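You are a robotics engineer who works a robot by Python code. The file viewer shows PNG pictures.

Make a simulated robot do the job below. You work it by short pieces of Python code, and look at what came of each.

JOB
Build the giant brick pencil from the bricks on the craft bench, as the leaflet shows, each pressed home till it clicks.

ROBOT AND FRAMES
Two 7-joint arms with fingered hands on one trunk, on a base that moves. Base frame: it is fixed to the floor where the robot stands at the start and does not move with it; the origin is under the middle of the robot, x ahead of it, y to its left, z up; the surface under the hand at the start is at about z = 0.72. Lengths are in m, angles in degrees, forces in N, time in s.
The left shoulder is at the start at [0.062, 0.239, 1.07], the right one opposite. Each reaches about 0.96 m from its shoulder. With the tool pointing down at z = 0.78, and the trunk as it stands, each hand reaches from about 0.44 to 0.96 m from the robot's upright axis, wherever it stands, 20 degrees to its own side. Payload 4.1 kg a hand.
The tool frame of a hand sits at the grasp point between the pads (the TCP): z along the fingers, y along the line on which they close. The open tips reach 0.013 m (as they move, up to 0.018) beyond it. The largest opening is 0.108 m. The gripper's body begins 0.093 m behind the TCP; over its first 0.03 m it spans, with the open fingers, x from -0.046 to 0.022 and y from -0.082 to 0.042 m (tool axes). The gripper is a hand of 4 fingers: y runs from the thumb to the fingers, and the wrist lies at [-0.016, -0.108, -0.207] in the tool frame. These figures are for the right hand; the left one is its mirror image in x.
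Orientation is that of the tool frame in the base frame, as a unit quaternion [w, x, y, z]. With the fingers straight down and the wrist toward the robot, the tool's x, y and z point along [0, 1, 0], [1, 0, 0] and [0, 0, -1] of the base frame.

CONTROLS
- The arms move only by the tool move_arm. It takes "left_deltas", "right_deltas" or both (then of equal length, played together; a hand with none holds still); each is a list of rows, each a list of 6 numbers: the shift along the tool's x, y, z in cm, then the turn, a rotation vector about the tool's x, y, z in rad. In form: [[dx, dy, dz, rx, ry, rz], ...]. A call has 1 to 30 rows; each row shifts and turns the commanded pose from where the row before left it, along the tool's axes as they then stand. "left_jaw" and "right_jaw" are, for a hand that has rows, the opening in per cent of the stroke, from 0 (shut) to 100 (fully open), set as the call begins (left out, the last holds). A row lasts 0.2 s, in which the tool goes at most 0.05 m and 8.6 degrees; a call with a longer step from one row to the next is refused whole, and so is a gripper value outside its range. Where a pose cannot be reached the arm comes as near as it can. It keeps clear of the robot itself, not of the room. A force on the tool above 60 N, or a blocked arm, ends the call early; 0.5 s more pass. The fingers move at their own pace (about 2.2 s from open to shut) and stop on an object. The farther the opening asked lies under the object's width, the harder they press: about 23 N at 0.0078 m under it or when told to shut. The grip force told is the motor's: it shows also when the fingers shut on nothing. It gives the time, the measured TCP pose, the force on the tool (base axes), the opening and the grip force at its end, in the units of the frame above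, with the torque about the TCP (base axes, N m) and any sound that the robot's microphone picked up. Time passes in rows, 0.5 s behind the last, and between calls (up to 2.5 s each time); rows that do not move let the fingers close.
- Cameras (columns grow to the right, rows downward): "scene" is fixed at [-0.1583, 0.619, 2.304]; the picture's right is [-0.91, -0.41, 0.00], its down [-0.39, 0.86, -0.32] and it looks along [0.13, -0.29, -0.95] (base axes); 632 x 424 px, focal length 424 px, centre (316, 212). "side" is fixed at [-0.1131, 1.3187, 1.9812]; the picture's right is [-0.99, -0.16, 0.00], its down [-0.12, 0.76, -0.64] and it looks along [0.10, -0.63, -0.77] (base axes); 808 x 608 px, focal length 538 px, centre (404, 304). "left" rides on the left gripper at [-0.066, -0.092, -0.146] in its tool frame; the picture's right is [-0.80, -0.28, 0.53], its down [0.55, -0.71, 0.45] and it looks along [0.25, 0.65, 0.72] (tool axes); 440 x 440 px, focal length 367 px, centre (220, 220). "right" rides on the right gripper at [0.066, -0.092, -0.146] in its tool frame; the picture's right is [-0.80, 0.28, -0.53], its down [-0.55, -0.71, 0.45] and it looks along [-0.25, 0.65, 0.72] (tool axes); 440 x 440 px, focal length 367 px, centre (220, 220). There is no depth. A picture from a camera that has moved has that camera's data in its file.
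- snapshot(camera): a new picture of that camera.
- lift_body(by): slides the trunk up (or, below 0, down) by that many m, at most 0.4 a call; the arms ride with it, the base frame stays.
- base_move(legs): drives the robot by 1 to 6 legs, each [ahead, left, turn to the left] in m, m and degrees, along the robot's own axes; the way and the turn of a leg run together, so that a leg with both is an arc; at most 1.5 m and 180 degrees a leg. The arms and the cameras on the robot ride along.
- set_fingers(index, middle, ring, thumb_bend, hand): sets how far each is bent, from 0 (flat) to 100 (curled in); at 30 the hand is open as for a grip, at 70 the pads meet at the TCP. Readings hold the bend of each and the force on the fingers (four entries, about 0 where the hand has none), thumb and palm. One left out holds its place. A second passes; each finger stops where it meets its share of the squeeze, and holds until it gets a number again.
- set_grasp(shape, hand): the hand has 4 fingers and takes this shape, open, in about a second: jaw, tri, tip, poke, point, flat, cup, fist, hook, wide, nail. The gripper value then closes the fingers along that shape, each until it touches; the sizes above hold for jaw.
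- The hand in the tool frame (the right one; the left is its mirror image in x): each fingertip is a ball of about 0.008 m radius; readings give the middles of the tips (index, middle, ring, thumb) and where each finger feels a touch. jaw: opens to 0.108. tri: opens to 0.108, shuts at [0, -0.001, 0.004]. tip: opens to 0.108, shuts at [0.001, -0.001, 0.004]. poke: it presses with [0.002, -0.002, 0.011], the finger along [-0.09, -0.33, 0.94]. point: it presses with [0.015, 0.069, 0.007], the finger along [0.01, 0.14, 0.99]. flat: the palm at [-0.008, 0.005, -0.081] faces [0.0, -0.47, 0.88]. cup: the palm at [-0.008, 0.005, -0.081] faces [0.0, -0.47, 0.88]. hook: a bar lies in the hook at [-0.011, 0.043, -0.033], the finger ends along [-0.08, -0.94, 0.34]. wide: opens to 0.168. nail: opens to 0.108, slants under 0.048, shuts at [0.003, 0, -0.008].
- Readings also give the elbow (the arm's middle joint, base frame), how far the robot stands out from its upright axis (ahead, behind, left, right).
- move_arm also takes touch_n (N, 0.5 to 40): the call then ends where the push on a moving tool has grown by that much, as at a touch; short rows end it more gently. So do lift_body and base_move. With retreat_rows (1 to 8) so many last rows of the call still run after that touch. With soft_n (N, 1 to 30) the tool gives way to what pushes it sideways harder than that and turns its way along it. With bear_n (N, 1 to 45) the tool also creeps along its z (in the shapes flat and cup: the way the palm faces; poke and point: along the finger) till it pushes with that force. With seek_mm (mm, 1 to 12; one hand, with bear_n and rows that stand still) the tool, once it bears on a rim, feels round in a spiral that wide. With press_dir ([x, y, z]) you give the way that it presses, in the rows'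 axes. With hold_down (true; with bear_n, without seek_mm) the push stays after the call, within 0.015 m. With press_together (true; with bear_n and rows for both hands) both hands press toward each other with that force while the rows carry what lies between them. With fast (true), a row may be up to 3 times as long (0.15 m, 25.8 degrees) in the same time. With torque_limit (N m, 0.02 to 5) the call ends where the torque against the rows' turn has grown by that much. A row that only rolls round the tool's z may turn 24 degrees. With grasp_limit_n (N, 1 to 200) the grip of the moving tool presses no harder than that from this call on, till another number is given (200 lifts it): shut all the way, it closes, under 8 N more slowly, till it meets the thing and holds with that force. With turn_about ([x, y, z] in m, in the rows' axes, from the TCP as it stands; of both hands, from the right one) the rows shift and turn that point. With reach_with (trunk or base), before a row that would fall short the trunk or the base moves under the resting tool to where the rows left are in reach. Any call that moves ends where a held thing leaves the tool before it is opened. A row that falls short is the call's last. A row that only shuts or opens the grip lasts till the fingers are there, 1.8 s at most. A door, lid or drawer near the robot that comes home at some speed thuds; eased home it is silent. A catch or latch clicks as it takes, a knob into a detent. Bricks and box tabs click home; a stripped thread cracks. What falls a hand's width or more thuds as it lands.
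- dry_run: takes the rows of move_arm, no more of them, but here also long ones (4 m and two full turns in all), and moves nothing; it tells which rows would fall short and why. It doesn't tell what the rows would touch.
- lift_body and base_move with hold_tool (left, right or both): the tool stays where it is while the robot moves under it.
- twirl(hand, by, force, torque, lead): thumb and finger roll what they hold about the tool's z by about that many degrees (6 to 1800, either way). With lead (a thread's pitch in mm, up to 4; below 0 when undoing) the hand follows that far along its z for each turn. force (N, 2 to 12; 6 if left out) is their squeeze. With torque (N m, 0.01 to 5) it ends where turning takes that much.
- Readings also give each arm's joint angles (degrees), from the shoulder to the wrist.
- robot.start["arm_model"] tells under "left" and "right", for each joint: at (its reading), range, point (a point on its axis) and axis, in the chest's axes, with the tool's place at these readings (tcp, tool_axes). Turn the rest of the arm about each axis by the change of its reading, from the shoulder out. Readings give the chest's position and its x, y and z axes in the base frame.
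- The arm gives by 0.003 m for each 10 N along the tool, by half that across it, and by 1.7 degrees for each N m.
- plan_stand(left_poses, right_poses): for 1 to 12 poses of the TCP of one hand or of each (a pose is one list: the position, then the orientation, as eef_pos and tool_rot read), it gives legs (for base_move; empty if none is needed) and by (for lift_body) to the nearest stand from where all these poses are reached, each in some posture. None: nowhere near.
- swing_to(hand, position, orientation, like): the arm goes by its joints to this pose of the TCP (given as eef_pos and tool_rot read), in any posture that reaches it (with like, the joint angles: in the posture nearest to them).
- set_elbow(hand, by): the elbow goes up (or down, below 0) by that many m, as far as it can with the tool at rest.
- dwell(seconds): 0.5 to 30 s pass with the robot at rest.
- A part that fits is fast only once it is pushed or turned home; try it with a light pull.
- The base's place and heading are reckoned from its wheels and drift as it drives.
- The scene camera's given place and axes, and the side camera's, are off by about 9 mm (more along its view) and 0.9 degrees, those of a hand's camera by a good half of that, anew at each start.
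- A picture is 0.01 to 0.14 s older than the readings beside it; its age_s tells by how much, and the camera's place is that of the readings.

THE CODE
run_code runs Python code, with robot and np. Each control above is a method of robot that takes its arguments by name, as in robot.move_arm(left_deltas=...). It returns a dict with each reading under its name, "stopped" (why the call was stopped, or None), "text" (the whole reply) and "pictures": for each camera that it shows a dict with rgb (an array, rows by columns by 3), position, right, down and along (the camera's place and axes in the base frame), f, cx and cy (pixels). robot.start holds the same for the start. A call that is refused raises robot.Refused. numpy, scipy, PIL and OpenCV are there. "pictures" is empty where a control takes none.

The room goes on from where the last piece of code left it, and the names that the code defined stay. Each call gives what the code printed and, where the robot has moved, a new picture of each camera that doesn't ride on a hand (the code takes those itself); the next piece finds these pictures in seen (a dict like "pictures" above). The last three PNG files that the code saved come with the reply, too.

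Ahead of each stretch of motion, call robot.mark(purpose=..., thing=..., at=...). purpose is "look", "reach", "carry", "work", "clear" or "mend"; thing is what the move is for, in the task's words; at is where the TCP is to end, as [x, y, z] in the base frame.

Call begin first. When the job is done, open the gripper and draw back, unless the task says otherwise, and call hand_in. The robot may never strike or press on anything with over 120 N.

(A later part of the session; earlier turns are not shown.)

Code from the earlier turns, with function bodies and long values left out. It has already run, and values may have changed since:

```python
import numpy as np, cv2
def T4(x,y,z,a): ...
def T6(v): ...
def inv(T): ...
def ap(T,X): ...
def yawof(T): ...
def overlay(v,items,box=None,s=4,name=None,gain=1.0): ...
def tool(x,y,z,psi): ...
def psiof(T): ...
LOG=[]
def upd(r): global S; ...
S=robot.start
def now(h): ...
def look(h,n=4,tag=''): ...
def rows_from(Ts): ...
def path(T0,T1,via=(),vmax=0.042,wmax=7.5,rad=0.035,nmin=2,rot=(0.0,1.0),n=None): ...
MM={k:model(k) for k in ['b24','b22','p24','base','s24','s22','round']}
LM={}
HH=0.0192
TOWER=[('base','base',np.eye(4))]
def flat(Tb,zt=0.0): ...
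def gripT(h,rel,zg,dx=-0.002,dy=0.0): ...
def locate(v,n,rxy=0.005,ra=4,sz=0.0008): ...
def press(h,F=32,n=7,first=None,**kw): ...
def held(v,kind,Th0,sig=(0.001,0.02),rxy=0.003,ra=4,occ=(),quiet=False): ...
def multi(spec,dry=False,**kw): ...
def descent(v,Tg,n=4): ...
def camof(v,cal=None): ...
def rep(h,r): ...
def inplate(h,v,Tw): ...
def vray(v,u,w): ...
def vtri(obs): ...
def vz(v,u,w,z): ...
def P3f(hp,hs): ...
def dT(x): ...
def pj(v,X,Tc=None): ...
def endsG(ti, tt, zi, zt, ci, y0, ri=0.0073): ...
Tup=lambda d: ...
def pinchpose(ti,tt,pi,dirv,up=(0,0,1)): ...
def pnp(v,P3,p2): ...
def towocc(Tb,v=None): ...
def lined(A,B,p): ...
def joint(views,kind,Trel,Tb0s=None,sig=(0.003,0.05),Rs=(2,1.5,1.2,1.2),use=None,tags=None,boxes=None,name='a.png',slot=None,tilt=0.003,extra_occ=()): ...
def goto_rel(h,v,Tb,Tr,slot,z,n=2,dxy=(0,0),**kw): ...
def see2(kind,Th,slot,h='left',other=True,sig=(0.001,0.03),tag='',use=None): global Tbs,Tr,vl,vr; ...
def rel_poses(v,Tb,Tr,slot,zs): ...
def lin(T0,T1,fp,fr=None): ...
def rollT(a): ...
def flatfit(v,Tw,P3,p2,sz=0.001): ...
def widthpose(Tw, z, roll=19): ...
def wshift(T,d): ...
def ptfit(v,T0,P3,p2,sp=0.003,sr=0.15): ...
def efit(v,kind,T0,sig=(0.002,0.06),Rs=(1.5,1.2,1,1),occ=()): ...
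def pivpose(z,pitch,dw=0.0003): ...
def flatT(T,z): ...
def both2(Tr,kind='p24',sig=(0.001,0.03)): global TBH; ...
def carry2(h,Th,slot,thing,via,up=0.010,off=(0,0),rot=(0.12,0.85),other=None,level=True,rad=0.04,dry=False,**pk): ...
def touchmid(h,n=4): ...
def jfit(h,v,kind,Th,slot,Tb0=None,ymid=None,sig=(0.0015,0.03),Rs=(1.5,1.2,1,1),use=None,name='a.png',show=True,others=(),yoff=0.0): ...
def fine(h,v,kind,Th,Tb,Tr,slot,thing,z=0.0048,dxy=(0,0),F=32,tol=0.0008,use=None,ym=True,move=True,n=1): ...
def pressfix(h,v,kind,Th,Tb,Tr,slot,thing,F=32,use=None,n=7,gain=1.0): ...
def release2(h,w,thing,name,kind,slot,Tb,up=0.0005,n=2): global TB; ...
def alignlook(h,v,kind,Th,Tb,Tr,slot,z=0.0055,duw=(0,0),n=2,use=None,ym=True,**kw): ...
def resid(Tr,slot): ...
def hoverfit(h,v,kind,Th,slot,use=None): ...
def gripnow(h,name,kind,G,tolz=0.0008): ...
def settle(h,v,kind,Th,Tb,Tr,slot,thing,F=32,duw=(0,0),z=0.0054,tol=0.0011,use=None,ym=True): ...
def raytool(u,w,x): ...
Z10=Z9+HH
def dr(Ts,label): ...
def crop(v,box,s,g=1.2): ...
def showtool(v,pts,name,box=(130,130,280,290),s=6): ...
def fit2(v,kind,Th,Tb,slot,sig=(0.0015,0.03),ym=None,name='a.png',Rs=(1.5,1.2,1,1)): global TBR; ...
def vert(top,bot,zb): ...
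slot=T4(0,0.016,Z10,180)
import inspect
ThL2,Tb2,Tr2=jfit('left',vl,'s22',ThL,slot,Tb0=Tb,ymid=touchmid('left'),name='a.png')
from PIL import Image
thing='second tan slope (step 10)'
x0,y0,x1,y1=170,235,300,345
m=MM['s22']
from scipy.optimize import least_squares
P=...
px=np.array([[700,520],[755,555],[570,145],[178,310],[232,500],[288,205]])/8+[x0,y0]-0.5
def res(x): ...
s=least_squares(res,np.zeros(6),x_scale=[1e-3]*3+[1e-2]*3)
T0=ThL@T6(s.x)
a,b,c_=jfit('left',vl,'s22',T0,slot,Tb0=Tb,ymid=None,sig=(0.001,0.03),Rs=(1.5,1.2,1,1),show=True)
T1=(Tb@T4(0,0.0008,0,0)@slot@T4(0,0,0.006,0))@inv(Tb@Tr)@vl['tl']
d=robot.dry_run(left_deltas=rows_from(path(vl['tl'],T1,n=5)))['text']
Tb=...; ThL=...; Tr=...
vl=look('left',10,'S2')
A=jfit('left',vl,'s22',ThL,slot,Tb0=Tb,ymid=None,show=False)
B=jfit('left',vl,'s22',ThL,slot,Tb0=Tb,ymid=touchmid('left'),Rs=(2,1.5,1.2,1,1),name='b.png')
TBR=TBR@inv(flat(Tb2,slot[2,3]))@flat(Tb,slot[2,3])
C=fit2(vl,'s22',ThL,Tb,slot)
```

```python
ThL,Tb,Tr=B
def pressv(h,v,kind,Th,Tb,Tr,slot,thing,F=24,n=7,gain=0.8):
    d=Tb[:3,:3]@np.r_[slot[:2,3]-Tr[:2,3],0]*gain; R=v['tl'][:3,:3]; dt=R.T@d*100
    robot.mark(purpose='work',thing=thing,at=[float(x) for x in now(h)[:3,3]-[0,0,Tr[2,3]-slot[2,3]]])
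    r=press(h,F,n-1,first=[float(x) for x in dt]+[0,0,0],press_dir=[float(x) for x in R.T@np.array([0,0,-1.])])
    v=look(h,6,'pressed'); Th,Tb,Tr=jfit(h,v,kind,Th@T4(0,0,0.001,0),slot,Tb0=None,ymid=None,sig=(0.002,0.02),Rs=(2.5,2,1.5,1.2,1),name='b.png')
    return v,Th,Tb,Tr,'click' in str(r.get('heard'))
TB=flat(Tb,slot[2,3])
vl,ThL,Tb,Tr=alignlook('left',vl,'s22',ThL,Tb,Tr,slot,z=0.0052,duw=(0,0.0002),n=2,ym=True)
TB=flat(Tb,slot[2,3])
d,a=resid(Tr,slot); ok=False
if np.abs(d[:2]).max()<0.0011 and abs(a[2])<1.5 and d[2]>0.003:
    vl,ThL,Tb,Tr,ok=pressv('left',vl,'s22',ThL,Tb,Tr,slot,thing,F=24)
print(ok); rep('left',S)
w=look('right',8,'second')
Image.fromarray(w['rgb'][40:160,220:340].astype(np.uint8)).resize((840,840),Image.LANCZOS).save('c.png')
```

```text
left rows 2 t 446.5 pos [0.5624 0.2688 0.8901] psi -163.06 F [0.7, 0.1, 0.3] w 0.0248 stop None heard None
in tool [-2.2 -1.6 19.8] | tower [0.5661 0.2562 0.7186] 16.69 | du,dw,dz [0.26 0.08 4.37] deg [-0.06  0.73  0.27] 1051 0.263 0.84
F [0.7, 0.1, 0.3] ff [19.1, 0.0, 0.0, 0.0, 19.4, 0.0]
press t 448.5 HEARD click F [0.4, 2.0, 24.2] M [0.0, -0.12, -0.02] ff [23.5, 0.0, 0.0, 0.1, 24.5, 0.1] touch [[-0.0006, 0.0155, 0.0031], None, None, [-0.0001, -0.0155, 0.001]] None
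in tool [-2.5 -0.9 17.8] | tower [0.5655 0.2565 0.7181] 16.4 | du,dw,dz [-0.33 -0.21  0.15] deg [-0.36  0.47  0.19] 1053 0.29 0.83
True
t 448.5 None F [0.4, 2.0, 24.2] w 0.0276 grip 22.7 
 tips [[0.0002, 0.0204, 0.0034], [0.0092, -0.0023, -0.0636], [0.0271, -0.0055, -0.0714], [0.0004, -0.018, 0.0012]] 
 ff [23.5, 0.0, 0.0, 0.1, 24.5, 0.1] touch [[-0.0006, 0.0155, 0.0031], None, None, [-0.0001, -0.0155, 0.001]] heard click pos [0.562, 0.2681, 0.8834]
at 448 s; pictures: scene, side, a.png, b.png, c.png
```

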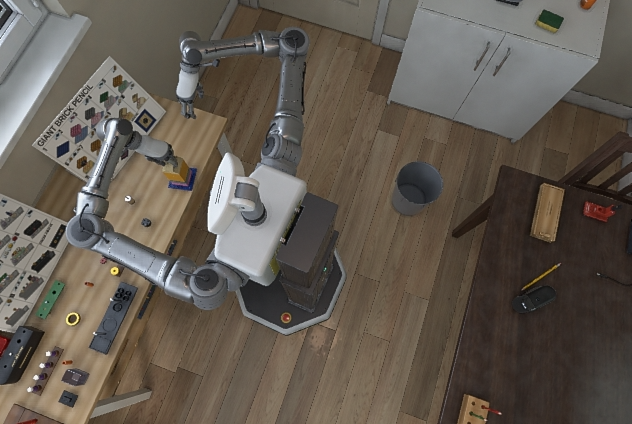

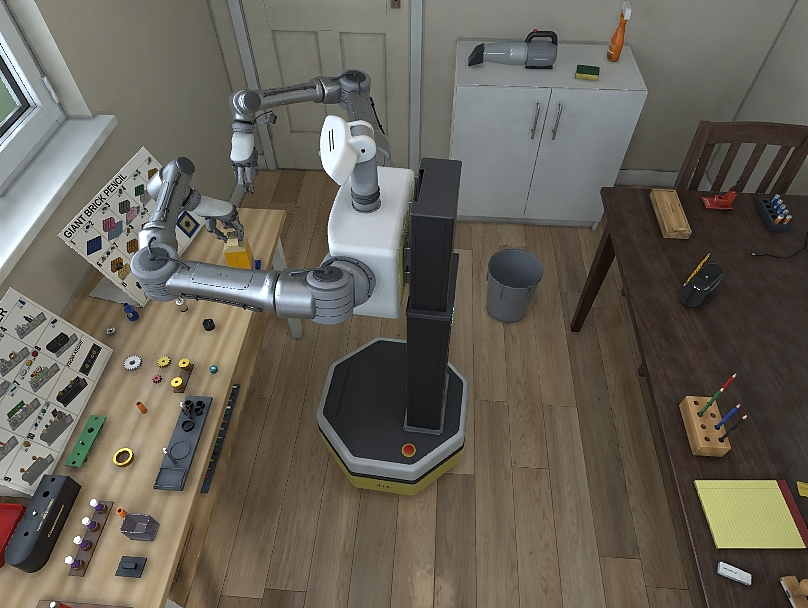

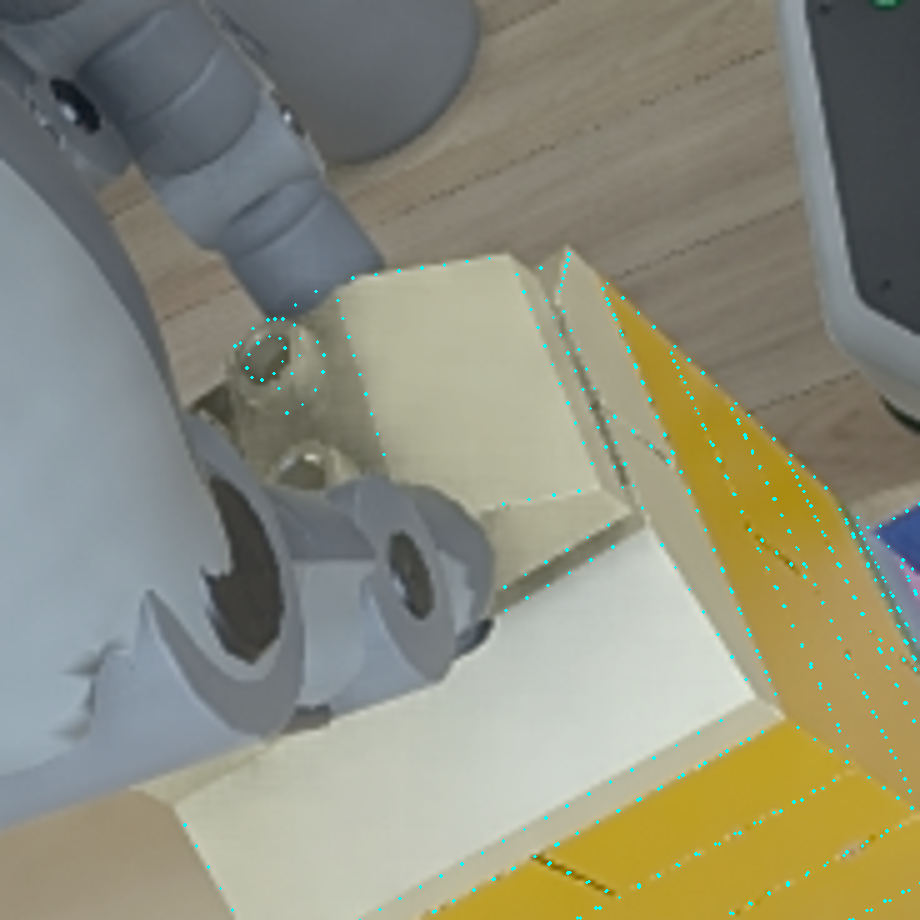

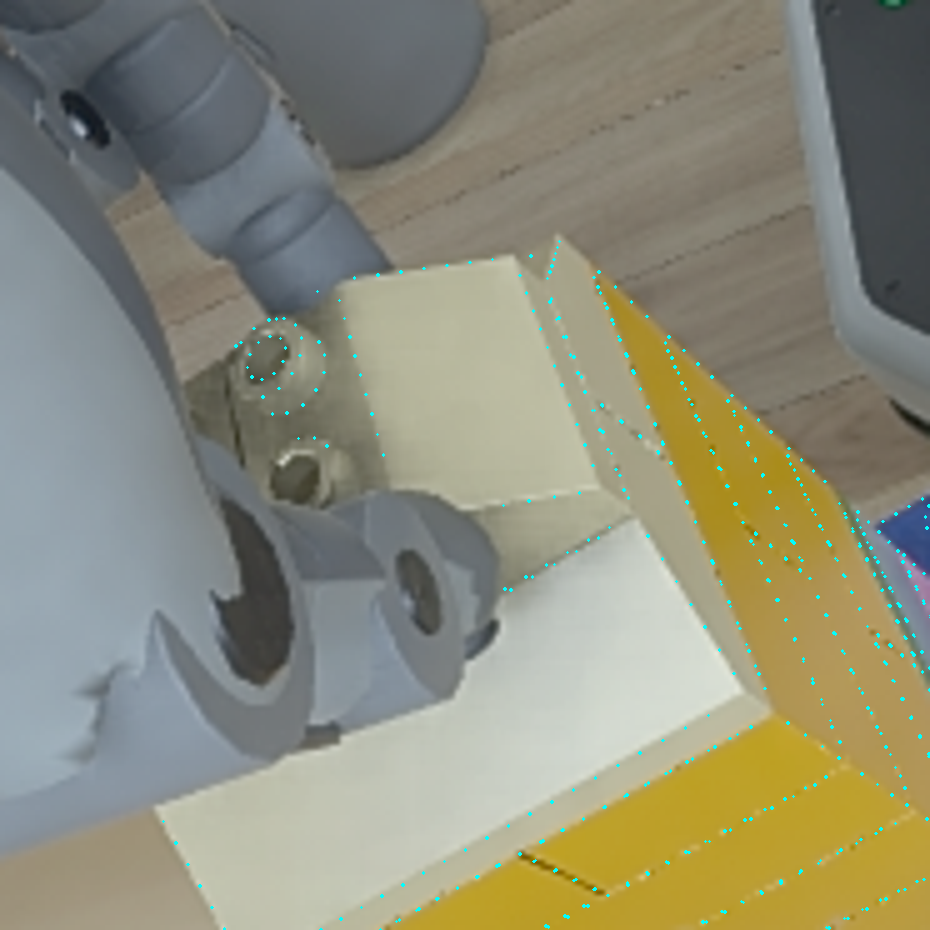

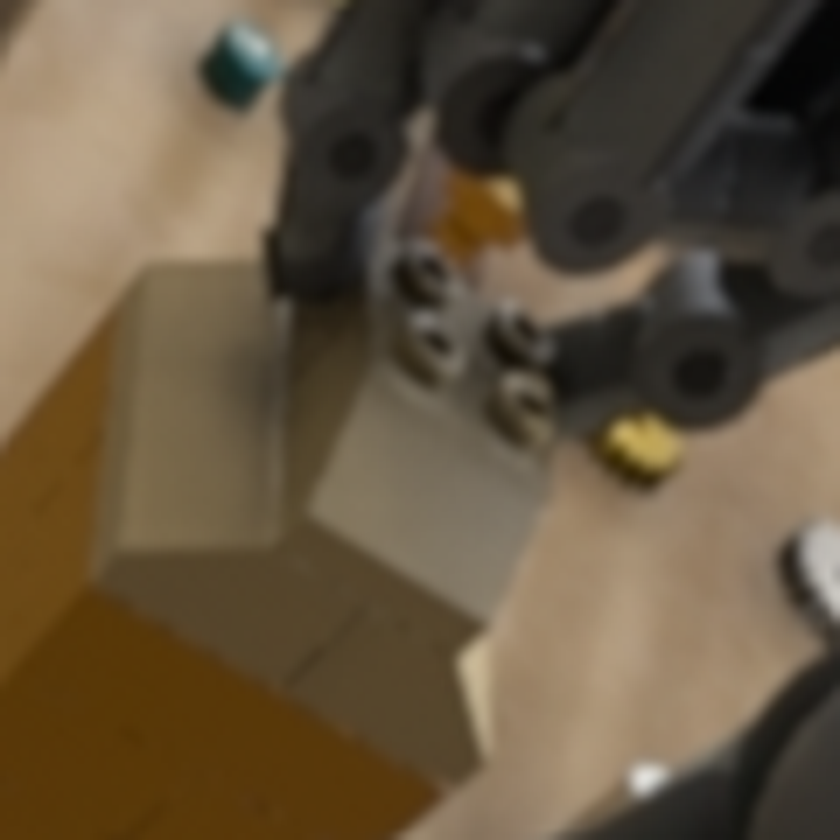

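```python
vl=release2('left',0.052,thing,'S2','s22',slot,Tb)
print(TB[:3,3],yawof(TB))
print(gripT('left',0,0.016).round(4)); print(gripT('left',0,0.016,0,0).round(4))
print(LM['round'], MM['round']['h'], MM['round']['studs'], MM['round']['D'])
k=0
for q in LOG[::-1]:
    if q.get('left_shape')=='tri' and q.get('left_fingertips') is not None:
        if k%25==0: print(q['time_s'],q['left_gripper_width'],q['left_fingertips'],q['left_touch'],q['left_finger forces'])
        k+=1
        if k>500: break
```

```text
ease [-0.025  0.092 -1.184  0.     0.     0.   ] F [-0.3, -0.5, 1.0] [20.4, 0.0, 0.0, 0.0, 19.8, 0.0] None None
open t 451.6 w 0.0524 F [0.6, 1.0, -0.2] [0.0, 0.0, 0.1, 0.0, 0.0, 0.0] None
tower top [0.5679 0.2564 0.8858] dz mm -0.71 yaw 16.08 tilt [ 0.03 -0.05] 167 0.273 0.79
[0.56786446 0.25641808 0.7201    ] 16.07850338990317
[[ 0.     1.     0.     0.002]
 [ 1.     0.     0.     0.   ]
 [ 0.     0.    -1.     0.016]
 [ 0.     0.     0.     1.   ]]
[[ 0.     1.     0.     0.   ]
 [ 1.     0.     0.     0.   ]
 [ 0.     0.    -1.     0.016]
 [ 0.     0.     0.     1.   ]]
[ 0.59724353  0.47770592  0.         14.90946131] 0.0192 [[-0.008 -0.008]
 [-0.008  0.008]
 [ 0.008 -0.008]
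 [ 0.008  0.008]] {'p': 0.016, 'h': 0.0192, 'hp': 0.0064, 'hb': 0.0064, 'rs': 0.0046, 'ri': 0.0025, 'hs': 0.0042, 'gap': 0.0001, 'lip': 0.0035}
Traceback (most recent call last):
  File "code278", line 8, in <module>
    if k%25==0: print(q['time_s'],q['left_gripper_width'],q['left_fingertips'],q['left_touch'],q['left_finger forces'])
                                                                               ~^^^^^^^^^^^^^^
KeyError: 'left_touch'
at 452 s; pictures: scene, side, a.png
```

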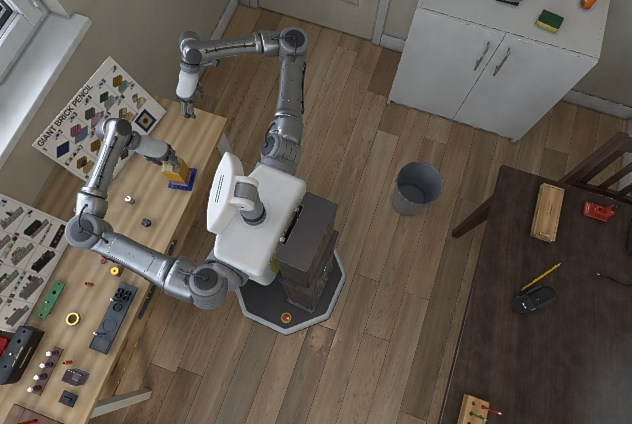

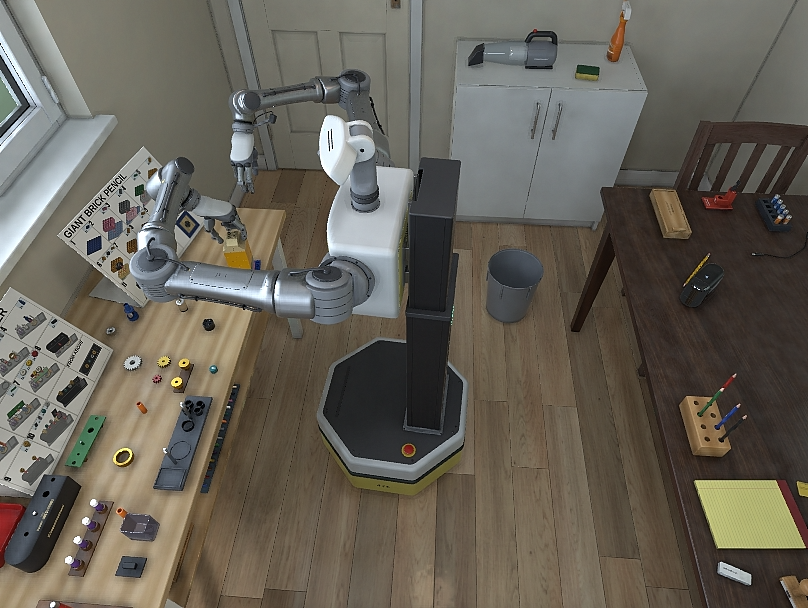

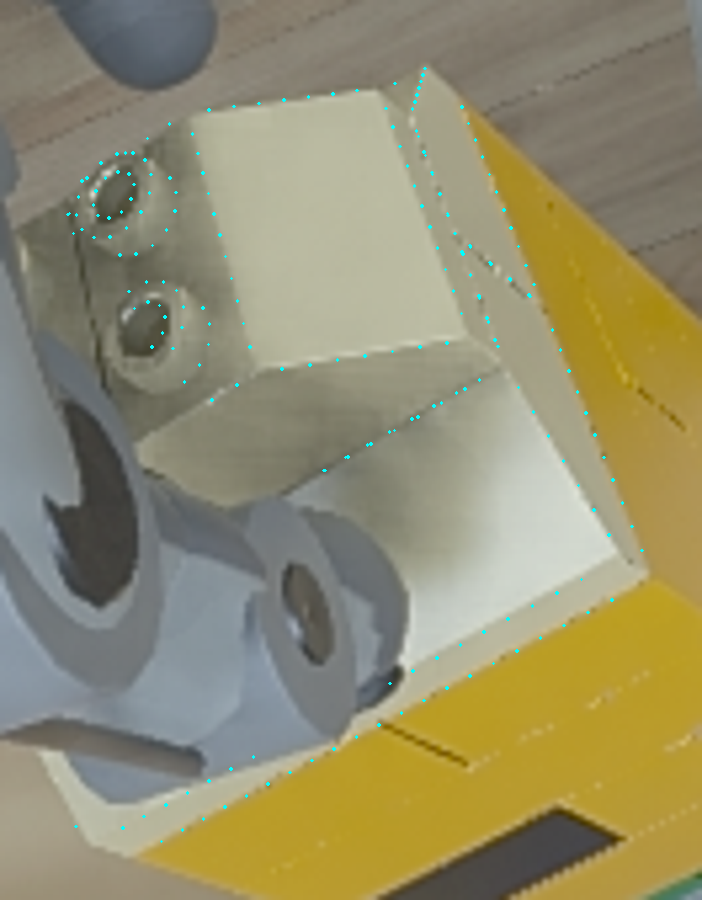

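```python
k=0; last=None
for q in LOG[::-1]:
    if q.get('left_shape')=='tri' and q.get('left_touch') and q['time_s']!=last:
        last=q['time_s']
        if k%6==0: print(q['time_s'],q['left_gripper_width'],q['left_fingertips'],q['left_touch'],q['left_finger forces'])
        k+=1
        if k>40: break
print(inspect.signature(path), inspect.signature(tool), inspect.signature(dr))
print({k:np.round(v,3).tolist() for k,v in LM.items() if k not in [t[0] for t in TOWER]})
T0=now('left'); print(T0[:3,3],psiof(T0),S['left_joint angles'],S['trunk travel left (down, up)'])
for psi in (-165,-140,-120,-100,-75):
    Tg=tool([0.5972,0.4777,0.7192+0.016+0.045],psi) 
    Ts=path(T0,Tg,via=[T0[:3,3]+[0,0,0.03],(0.59,0.40,0.915)],rad=0.04,rot=(0.15,0.9))
    Tg2=tool([0.5972,0.4777,0.7192+0.016],psi)
    print(psi,len(Ts),robot.dry_run(left_deltas=rows_from(Ts+[Tg2]))['text'][:260])
```

```text
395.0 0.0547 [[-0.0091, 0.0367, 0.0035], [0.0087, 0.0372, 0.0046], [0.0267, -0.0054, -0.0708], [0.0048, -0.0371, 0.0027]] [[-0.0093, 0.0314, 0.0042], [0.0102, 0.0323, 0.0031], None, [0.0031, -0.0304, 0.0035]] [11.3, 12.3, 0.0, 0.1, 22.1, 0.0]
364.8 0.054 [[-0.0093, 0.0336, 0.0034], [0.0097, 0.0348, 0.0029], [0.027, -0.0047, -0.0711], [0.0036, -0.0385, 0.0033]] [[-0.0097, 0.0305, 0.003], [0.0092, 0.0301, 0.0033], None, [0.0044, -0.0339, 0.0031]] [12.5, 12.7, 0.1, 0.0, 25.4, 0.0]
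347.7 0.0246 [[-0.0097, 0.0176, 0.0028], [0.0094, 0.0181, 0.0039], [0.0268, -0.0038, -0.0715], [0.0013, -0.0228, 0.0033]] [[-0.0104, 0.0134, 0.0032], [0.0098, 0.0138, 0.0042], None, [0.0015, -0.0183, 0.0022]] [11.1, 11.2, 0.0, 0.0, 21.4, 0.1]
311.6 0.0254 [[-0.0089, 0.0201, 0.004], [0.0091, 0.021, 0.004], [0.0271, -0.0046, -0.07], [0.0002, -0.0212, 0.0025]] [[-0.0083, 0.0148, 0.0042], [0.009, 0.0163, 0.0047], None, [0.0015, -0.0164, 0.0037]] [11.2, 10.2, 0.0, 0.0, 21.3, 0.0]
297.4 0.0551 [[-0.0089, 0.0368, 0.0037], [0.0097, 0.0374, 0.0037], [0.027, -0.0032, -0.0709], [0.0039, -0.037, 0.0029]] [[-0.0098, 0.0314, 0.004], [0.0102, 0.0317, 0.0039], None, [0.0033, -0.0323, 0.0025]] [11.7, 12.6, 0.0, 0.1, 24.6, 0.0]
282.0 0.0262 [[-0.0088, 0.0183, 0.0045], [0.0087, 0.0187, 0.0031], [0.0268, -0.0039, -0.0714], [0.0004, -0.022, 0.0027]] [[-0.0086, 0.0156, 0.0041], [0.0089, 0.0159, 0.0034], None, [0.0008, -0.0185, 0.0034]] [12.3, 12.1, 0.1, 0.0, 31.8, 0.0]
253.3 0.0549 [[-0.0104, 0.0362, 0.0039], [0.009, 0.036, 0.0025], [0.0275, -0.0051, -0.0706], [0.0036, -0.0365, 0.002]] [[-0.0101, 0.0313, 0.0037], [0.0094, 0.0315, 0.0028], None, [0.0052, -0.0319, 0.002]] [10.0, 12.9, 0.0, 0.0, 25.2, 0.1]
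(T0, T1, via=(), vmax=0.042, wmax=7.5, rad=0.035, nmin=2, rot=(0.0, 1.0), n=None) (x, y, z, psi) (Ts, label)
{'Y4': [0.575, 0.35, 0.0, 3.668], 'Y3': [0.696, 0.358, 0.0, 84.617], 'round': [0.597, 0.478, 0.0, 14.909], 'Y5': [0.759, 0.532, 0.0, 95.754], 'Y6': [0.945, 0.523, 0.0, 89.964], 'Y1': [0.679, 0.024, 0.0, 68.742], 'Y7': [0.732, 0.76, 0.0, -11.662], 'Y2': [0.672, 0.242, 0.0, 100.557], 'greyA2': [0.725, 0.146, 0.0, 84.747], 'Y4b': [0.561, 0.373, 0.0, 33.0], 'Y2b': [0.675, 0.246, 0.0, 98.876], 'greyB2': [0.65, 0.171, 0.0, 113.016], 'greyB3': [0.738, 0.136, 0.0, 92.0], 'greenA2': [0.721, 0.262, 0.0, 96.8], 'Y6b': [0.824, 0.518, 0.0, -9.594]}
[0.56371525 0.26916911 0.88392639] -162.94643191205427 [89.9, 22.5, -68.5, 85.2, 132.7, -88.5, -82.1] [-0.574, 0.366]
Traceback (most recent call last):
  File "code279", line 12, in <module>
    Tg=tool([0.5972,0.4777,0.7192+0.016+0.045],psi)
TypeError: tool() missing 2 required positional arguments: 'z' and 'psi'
at 452 s; pictures: none, as the robot has not moved
```

```python
for psi in (-165,-140,-120,-100,-75):
    Tg=tool(0.5972,0.4777,0.7192+0.016+0.045,psi) 
    Ts=path(T0,Tg,via=[T0[:3,3]+[0,0,0.035],(0.59,0.40,0.915)],rad=0.04,rot=(0.15,0.9))
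    Tg2=tool(0.5972,0.4777,0.7192+0.016,psi)
    print(psi,len(Ts),robot.dry_run(left_deltas=rows_from(Ts+[Tg2]))['text'][:260])
    Tp=tool(0.568,0.2564,0.7192+Z10+HH+0.016+0.01,psi+1.2)
    Ts2=path(Tg2,Tp,via=[Tg2[:3,3]+[0,0,0.08],(0.585,0.38,0.93),Tp[:3,3]+[0,0,0.02]],rad=0.04)
    rows=rows_from(Ts+[Tg2]+Ts2[1:]); print(len(rows), robot.dry_run(left_deltas=rows[:30])['text'][:260])
print(S["left joints allow a turn about the tool's z of"])
print(robot.start['arm_model']['left'] if False else [ (j['range']) for j in robot.start['arm_model']['left']['joints']] if 'joints' in robot.start['arm_model']['left'] else robot.start['arm_model']['left'])
sv=robot.snapshot(camera='side')['pictures']['side']
Image.fromarray(sv['rgb'][270:430,110:270]).resize((960,960),Image.LANCZOS).save('a.png')
```

```text
-165 10 every row is in reach
left fingertips at the last pose, as now bent (base frame): [[0.562, 0.47, 0.733], [0.601, 0.471, 0.788], [0.61, 0.454, 0.796], [0.628, 0.484, 0.733]]
21 every row is in reach
left fingertips at the last pose, as now bent (base frame): [[0.534, 0.247, 0.909], [0.573, 0.249, 0.964], [0.582, 0.233, 0.972], [0.6, 0.263, 0.909]]
-140 10 every row is in reach
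left fingertips at the last pose, as now bent (base frame): [[0.569, 0.457, 0.733], [0.604, 0.474, 0.789], [0.618, 0.463, 0.796], [0.623, 0.498, 0.734]]
21 every row is in reach
left fingertips at the last pose, as now bent (base frame): [[0.541, 0.235, 0.909], [0.575, 0.253, 0.965], [0.59, 0.242, 0.973], [0.594, 0.277, 0.91]]
-120 11 every row is in reach
left fingertips at the last pose, as now bent (base frame): [[0.578, 0.449, 0.732], [0.605, 0.477, 0.788], [0.622, 0.472, 0.796], [0.614, 0.506, 0.733]]
22 every row is in reach
left fingertips at the last pose, as now bent (base frame): [[0.55, 0.227, 0.909], [0.576, 0.256, 0.965], [0.594, 0.251, 0.972], [0.585, 0.285, 0.91]]
-100 13 every row is in reach
left fingertips at the last pose, as now bent (base frame): [[0.589, 0.445, 0.732], [0.604, 0.481, 0.788], [0.623, 0.482, 0.796], [0.603, 0.511, 0.733]]
24 every row is in reach
left fingertips at the last pose, as now bent (base frame): [[0.561, 0.223, 0.909], [0.576, 0.259, 0.965], [0.595, 0.26, 0.973], [0.574, 0.29, 0.91]]
-75 17 every row is in reach
left fingertips at the last pose, as now bent (base frame): [[0.604, 0.446, 0.732], [0.603, 0.485, 0.788], [0.619, 0.493, 0.796], [0.589, 0.512, 0.733]]
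28 every row is in reach
left fingertips at the last pose, as now bent (base frame): [[0.576, 0.224, 0.908], [0.574, 0.263, 0.964], [0.59, 0.272, 0.972], [0.559, 0.29, 0.91]]
[110.0, -80.0]
{'at': [-22.65, 70.29, 46.55, 134.67, 77.57, -85.3, 24.44], 'range': [[-66.0, 170.0], [-23.0, 147.0], [-147.0, 147.0], [2.0, 144.0], [-164.0, 164.0], [-115.0, 115.0], [-172.0, 172.0]], 'point': [[0.0669, 0.1635, 0.0008], [0.0586, 0.2366, 0.0026], [0.0321, 0.3432, -0.031], [-0.0026, 0.6026, -0.0968], [0.0927, 0.5871, -0.0437], [0.2874, 0.5534, 0.0813], [0.3207, 0.5536, 0.0375]], 'axis': [[0.0009, -0.9547, -0.2975], [0.9239, 0.1146, -0.3651], [0.2304, -0.9283, 0.2918], [0.4606, -0.1601, -0.873], [-0.7715, 0.4141, -0.483], [-0.3294, -0.9095, -0.2536], [-0.6056, -0.0026, 0.7957]], 'slides': [False, False, False, False, False, False, False], 'tcp': [0.3966, 0.5379, -0.1252], 'tool_axes': [[0.0001, 1.0, 0.0033], [1.0, -0.0001, 0.0048], [0.0048, 0.0033, -1.0]]}
at 452 s; pictures: scene, side, a.png
```

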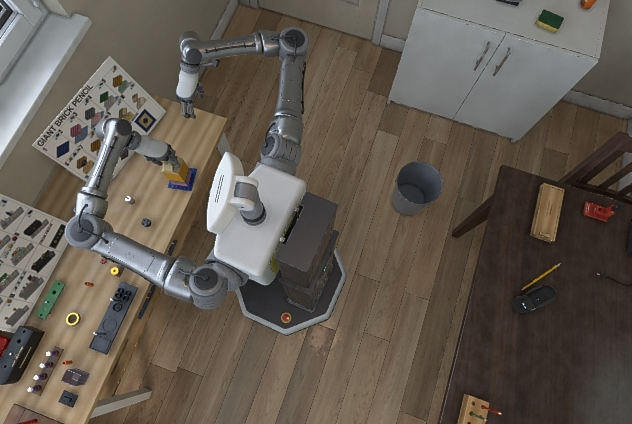

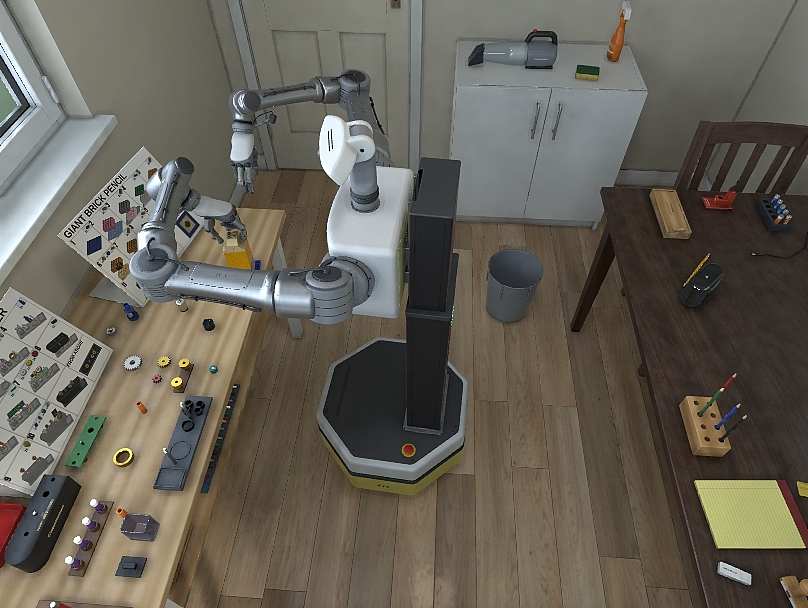

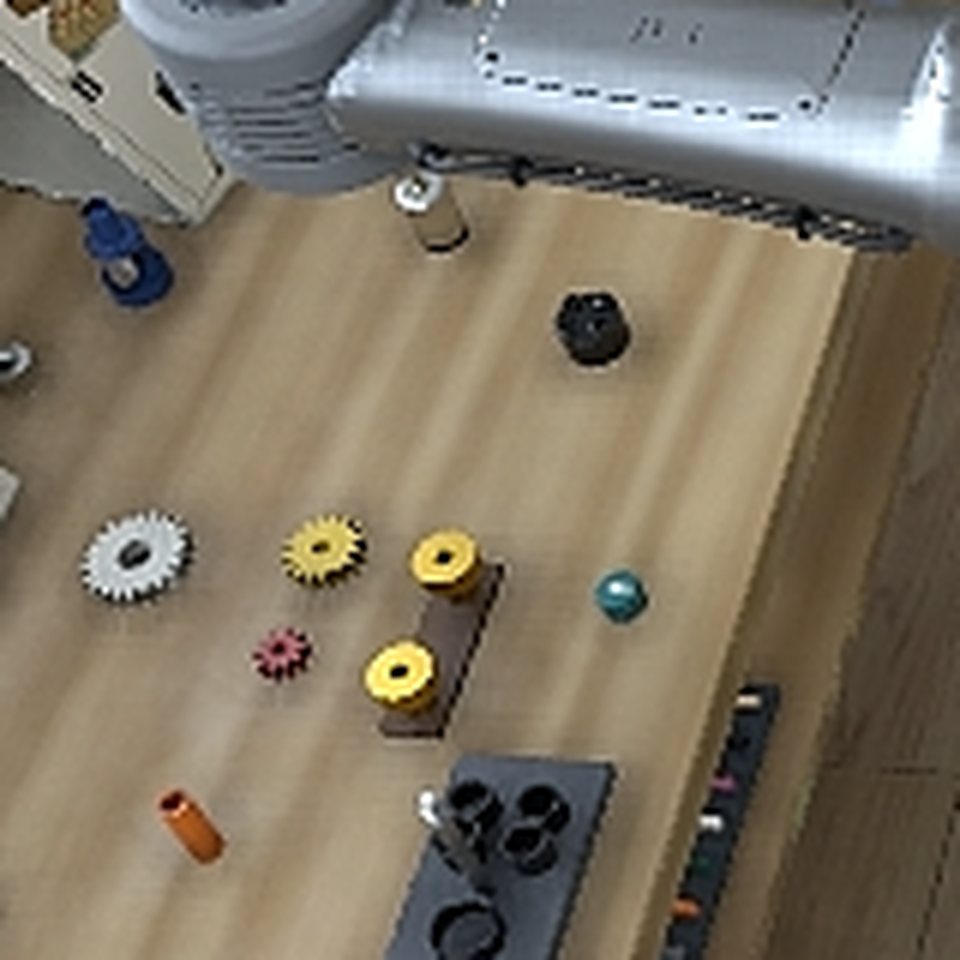

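```python
thing='black round brick (step 11)'
ZB=0.7192
G=gripT('left',0,0.0165,0.0,0.0)
Tg=tool(0.5972,0.4777,ZB+0.0165+0.042,-164)
Ts=path(T0,Tg,via=[T0[:3,3]+[0,0,0.04],(0.585,0.39,0.91),Tg[:3,3]+[0,0,0.03]],rad=0.04,rot=(0.15,0.9))
print([np.round(T[:3,3],3).tolist() for T in Ts])
robot.mark(purpose='reach',thing=thing,at=[0.5972,0.4777,ZB+0.0165])
r=multi({'left':(Ts,None)})
if r is not None and not r['stopped']:
    r=upd(robot.set_grasp(shape='tri',hand='left')); rep('left',r)
    vl=look('left',8,'hover round')
    Tw=locate(vl,'round'); print(Tw[:3,3],yawof(Tw))
    overlay(vl,[(camof(vl),Tw,MM['round'])],s=8,name='a.png',gain=2.5)
    Image.fromarray(vl['rgb'].astype(np.uint8)).resize((880,880),Image.LANCZOS).save('b.png')
```

```text
[[0.564, 0.269, 0.884], [0.564, 0.27, 0.898], [0.568, 0.294, 0.92], [0.575, 0.334, 0.916], [0.582, 0.374, 0.909], [0.588, 0.409, 0.887], [0.591, 0.436, 0.856], [0.595, 0.462, 0.824], [0.597, 0.477, 0.792], [0.597, 0.478, 0.778]]
left rows 9 t 453.9 pos [0.5953 0.4768 0.7786] err mm [-1.9 -0.9  0.9] psi -163.9 tilt [-0.54  0.37] F [-0.4, -0.2, 0.4] w 0.0528 q [ 76.  44. -74.  99. 122. -89. -96.]
stop None heard None
t 454.8 None F [0.3, -0.1, 0.3] w 0.1028 grip 0.1 
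 tips [[-0.0086, 0.06, 0.0034], [0.0101, 0.0584, 0.0037], [0.0267, -0.0081, -0.0604], [0.0064, -0.0615, 0.0027]] 
 ff [0.0, 0.1, 0.0, 0.0, 0.1, 0.0] touch None heard None pos [0.5947, 0.4782, 0.7789]
held: in tool mm [ 1.25 -3.07 60.59] | world [0.5981 0.4769 0.7181] yaw 14.91 tilt [0.01 0.01] 164 0.284 0.82
[0.59812333 0.47688589 0.71812116] 14.905271209537839
at 455 s; pictures: scene, side, a.png, b.png
```

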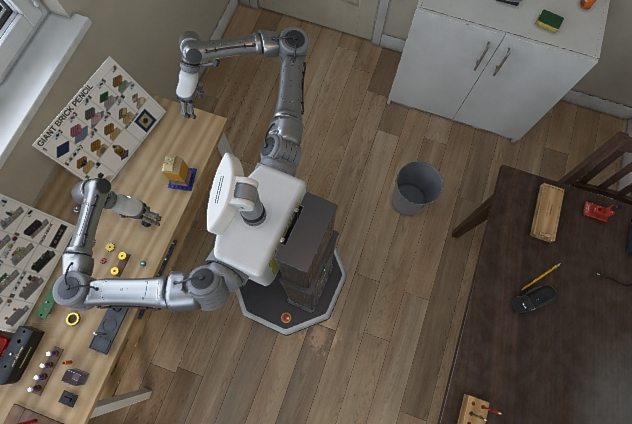

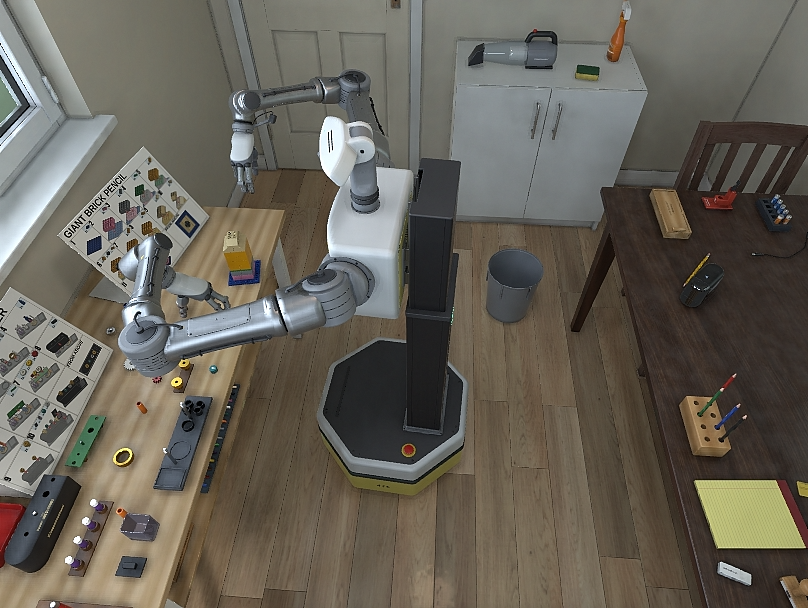

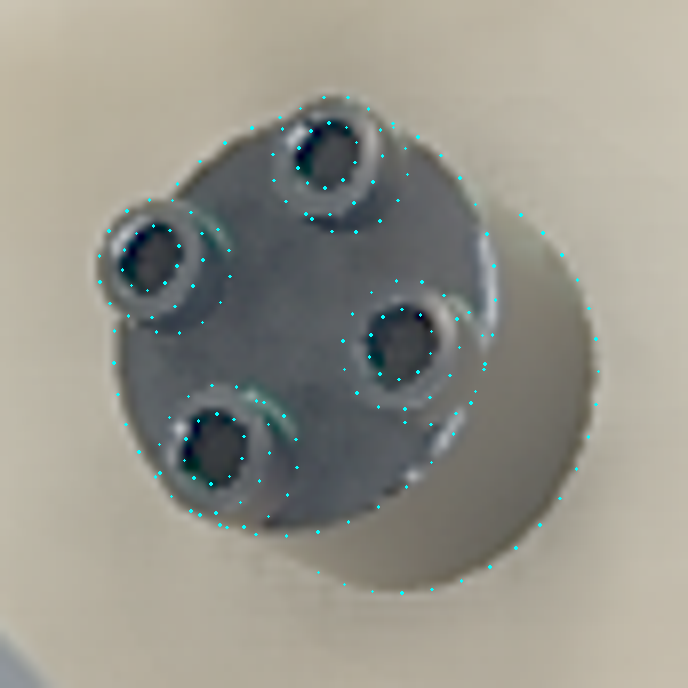

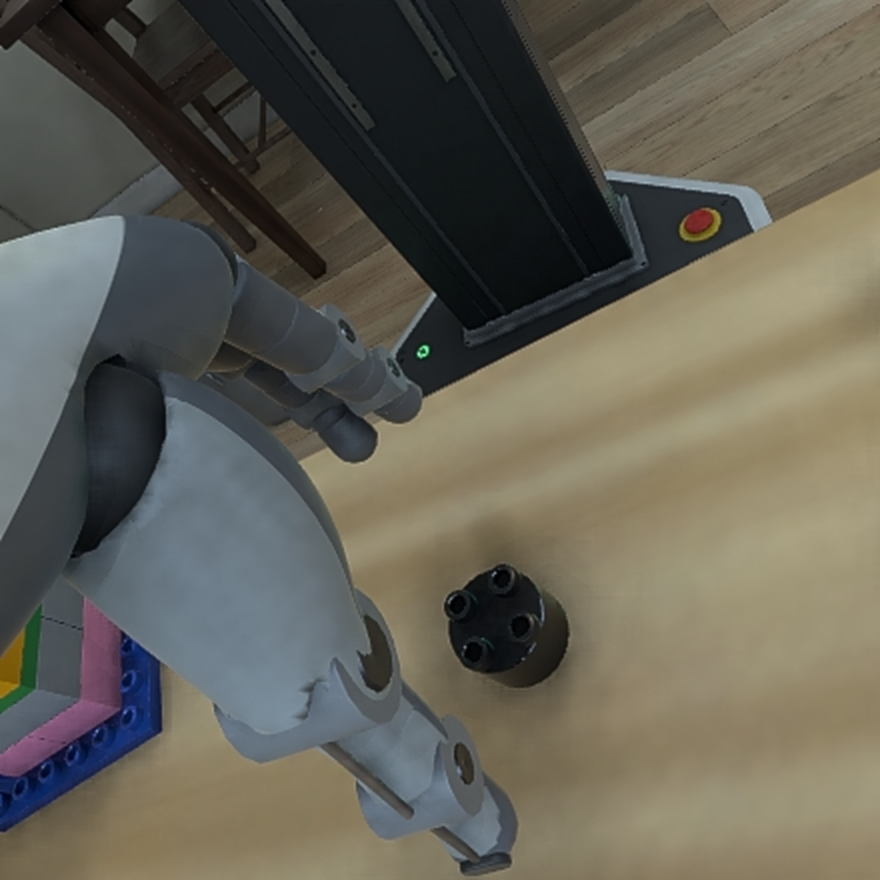

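```python
G=gripT('left',180,0.016,0.0,0.0); G[:3,3]=[0.0003,-0.0007,0.016]
Tw[2,3]=0.7186
Tg=Tw@inv(G); print(Tg[:3,3],psiof(Tg))
robot.mark(purpose='reach',thing=thing,at=[float(x) for x in Tg[:3,3]])
r=multi({'left':(descent(vl,Tg,5),0.056)})
vl,ThL=gripnow('left','round','round',G)
print(S['left_touch'],S['left_finger forces'],S['left_gripper_width'])
```

```text
[0.59736971 0.47699574 0.7346    ] -165.09472879046217
left rows 5 t 456.3 pos [0.5954 0.479  0.7348] err mm [-2.   2.   0.2] psi -165.26 tilt [ 0.11 -0.21] F [-0.8, 0.1, 0.2] w 0.0564 q [  73.   42.  -76.   97.  118.  -88. -100.]
stop None heard None
held: in tool mm [ 2.6  -0.18 16.58] | world [0.5963 0.4764 0.7182] yaw 14.68 tilt [0.   0.02] 107 0.354 0.79
tips in plate [[-36.5, 13.1, 12.3], [-35.6, -7.5, 12.9], [35.4, -1.3, 12.8]]
left over (tool mm) [2.3 0.5 0.6]
t 457.8 None F [-0.4, 0.3, 0.4] w 0.0245 grip 19.9 
 tips [[-0.0101, 0.0183, 0.0038], [0.0105, 0.018, 0.0051], [0.0268, -0.0078, -0.0592], [0.0018, -0.0253, 0.003]] 
 ff [0.7, 0.9, 0.0, 0.1, 1.5, 0.0] touch [[-0.0072, 0.0119, 0.0048], [0.006, 0.0122, 0.0047], None, [0.001, -0.0179, 0.0029]] heard None pos [0.5965, 0.4757, 0.7342]
held: in tool mm [ 0.66 -1.77 16.92] | world [0.5995 0.476  0.7179] yaw 13.77 tilt [-0.18  0.41] 101 0.318 0.77
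tips in plate [[-20.3, 10.3, 13.2], [-19.6, -10.2, 11.8], [23.5, -0.8, 13.9]]
touch in plate [[-13.8, 7.6, 12.2], [-13.9, -5.6, 12.2], [16.1, -0.1, 14.0]]
[[-0.0072, 0.0119, 0.0048], [0.006, 0.0122, 0.0047], None, [0.001, -0.0179, 0.0029]] [0.7, 0.9, 0.0, 0.1, 1.5, 0.0] 0.0245
at 458 s; pictures: scene, side, a.png
```

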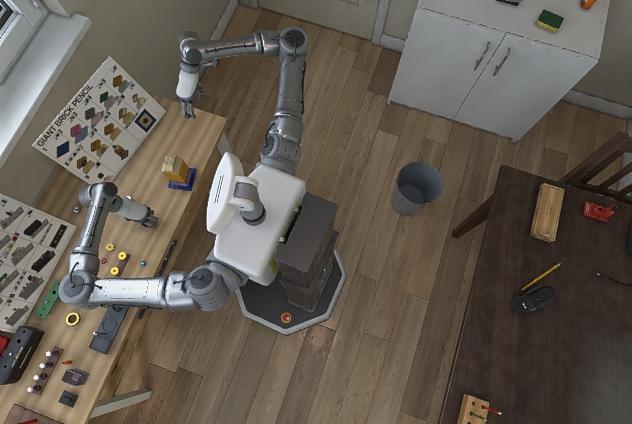

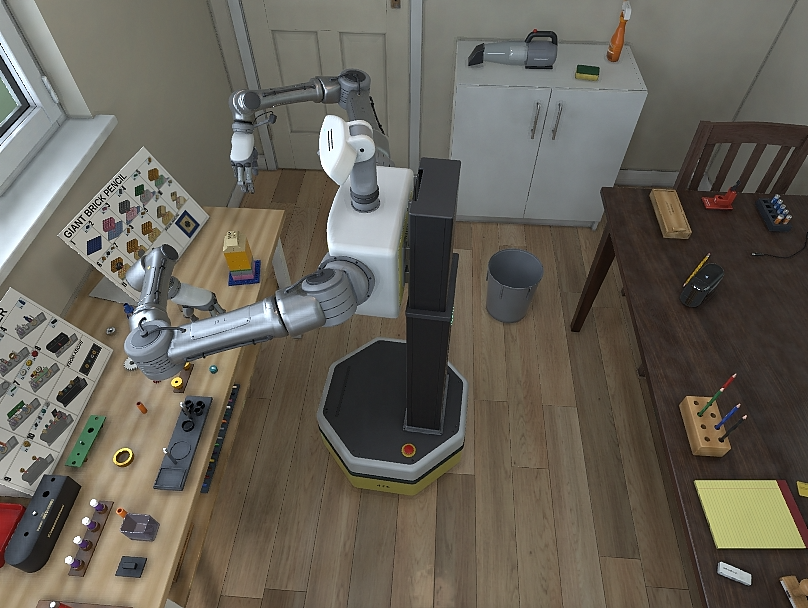

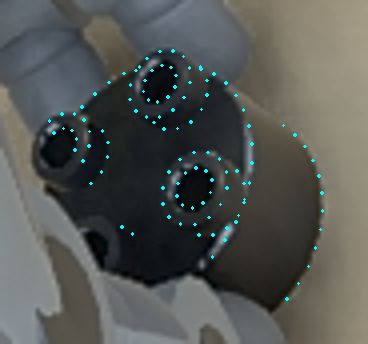

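```python
vl=look('left',6,'grip round'); rep('left',S)
ThL=held(vl,'round',ThL,sig=(0.0015,0.02),rxy=0.003,ra=6); inplate('left',vl,vl['tl']@ThL)
overlay(vl,[(camof(vl),vl['tl']@ThL,MM['round'])],s=8,name='a.png',gain=2.0)
```

```text
t 457.8 None F [-0.4, 0.3, 0.4] w 0.0245 grip 19.9 
 tips [[-0.0101, 0.0183, 0.0038], [0.0105, 0.018, 0.0051], [0.0268, -0.0078, -0.0592], [0.0018, -0.0253, 0.003]] 
 ff [0.7, 0.9, 0.0, 0.1, 1.5, 0.0] touch [[-0.0072, 0.0119, 0.0048], [0.006, 0.0122, 0.0047], None, [0.001, -0.0179, 0.0029]] heard None pos [0.5965, 0.4757, 0.7342]
held: in tool mm [ 0.84 -1.57 17.17] | world [0.5994 0.4758 0.7177] yaw 13.6 tilt [-0.03  0.64] 104 0.333 0.75
tips in plate [[-20.1, 10.4, 13.4], [-19.4, -10.2, 11.9], [23.7, -0.6, 14.3]]
touch in plate [[-13.7, 7.7, 12.4], [-13.7, -5.5, 12.4], [16.3, 0.1, 14.3]]
at 458 s; pictures: a.png
```

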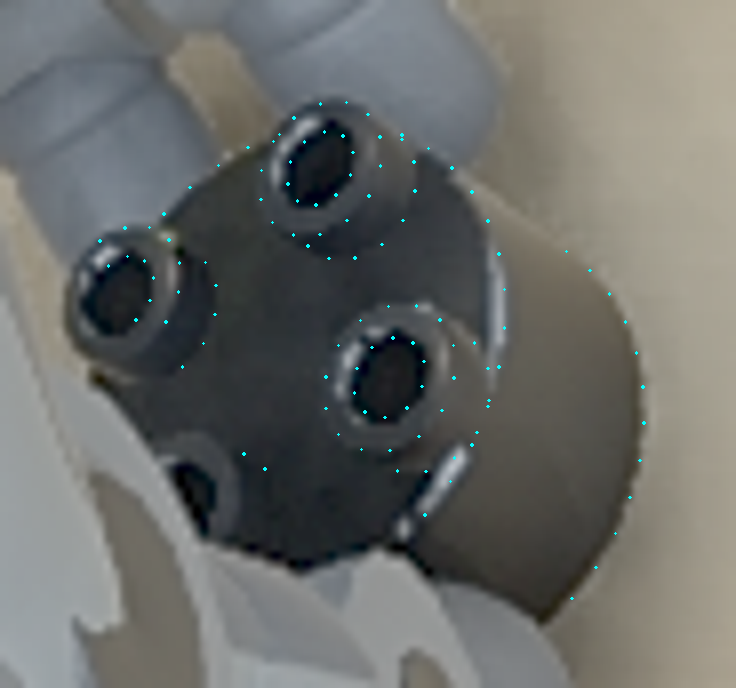

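```python
q=robot.snapshot(camera='left'); print(q['text']); print([k for k in q])
for q in LOG[-3:]: print(q['time_s'],q.get('left_finger forces'),q.get('left_bend'),q.get('left_grip_force'))
```

```text
taken
['stopped', 'text', 'taken', 'pictures']
454.8 [0.0, 0.1, 0.0, 0.0, 0.1, 0.0] [31.0, 33.0, 95.0, 32.0] 0.1
456.3 [0.0, 0.0, 0.1, 0.0, 0.0, 0.0] [49.0, 50.0, 95.0, 48.0] 0.1
457.8 [0.7, 0.9, 0.0, 0.1, 1.5, 0.0] [62.0, 62.0, 95.0, 58.0] 19.9
at 458 s; pictures: none, as the robot has not moved
```

```python
r=upd(robot.dwell(seconds=0.5)); rep('left',r)
vl=look('left',6,'grip round')
ThL=held(vl,'round',ThL,sig=(0.0015,0.02),rxy=0.003,ra=6); inplate('left',vl,vl['tl']@ThL)
overlay(vl,[(camof(vl),vl['tl']@ThL,MM['round'])],s=8,name='a.png',gain=2.0)
slot=T4(0,0,Z10+HH,0)
carry2('left',ThL,slot,thing,via=[now('left')[:3,3]+[0,0,0.08],(0.588,0.40,0.925),(0.575,0.31,0.935)],up=0.009,vmax=0.03,dry=True)
```

```text
t 458.3 None F [-0.4, 0.6, -1.0] w 0.0213 grip 23.0 
 tips [[-0.0097, 0.0165, 0.0044], [0.0098, 0.0171, 0.0034], [0.0275, -0.0066, -0.0651], [0.002, -0.0212, 0.0033]] 
 ff [11.2, 9.5, 0.1, 0.0, 20.8, 0.0] touch [[-0.0082, 0.0123, 0.004], [0.0065, 0.0114, 0.0044], None, [0.0014, -0.0166, 0.0032]] heard None pos [0.5966, 0.4758, 0.7339]
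held: in tool mm [ 0.49  0.06 16.77] | world [0.5978 0.4758 0.7178] yaw 15.19 tilt [-0.59  0.48] 96 0.273 0.83
tips in plate [[-16.3, 10.2, 12.5], [-17.0, -9.3, 13.4], [21.3, -1.8, 13.3]]
touch in plate [[-12.1, 8.7, 12.9], [-11.3, -6.0, 12.4], [16.7, -1.1, 13.5]]
[[0.598, 0.476, 0.735, -165], [0.598, 0.476, 0.745, -165], [0.598, 0.476, 0.77, -165], [0.597, 0.474, 0.799, -165], [0.596, 0.465, 0.827, -165], [0.594, 0.451, 0.852, -165], [0.592, 0.434, 0.876, -165], [0.59, 0.417, 0.9, -165], [0.587, 0.395, 0.918, -165], [0.583, 0.368, 0.928, -165], [0.579, 0.339, 0.932, -164], [0.575, 0.31, 0.933, -164], [0.571, 0.281, 0.931, -164], [0.568, 0.259, 0.922, -164], [0.568, 0.257, 0.912, -164]]
every row is in reach
left fingertips at the last pose, as now bent (base frame): [[0.548, 0.262, 0.909], [0.554, 0.243, 0.909], [0.582, 0.233, 0.978], [0.589, 0.262, 0.91]]
at 458 s; pictures: scene, side, a.png
```

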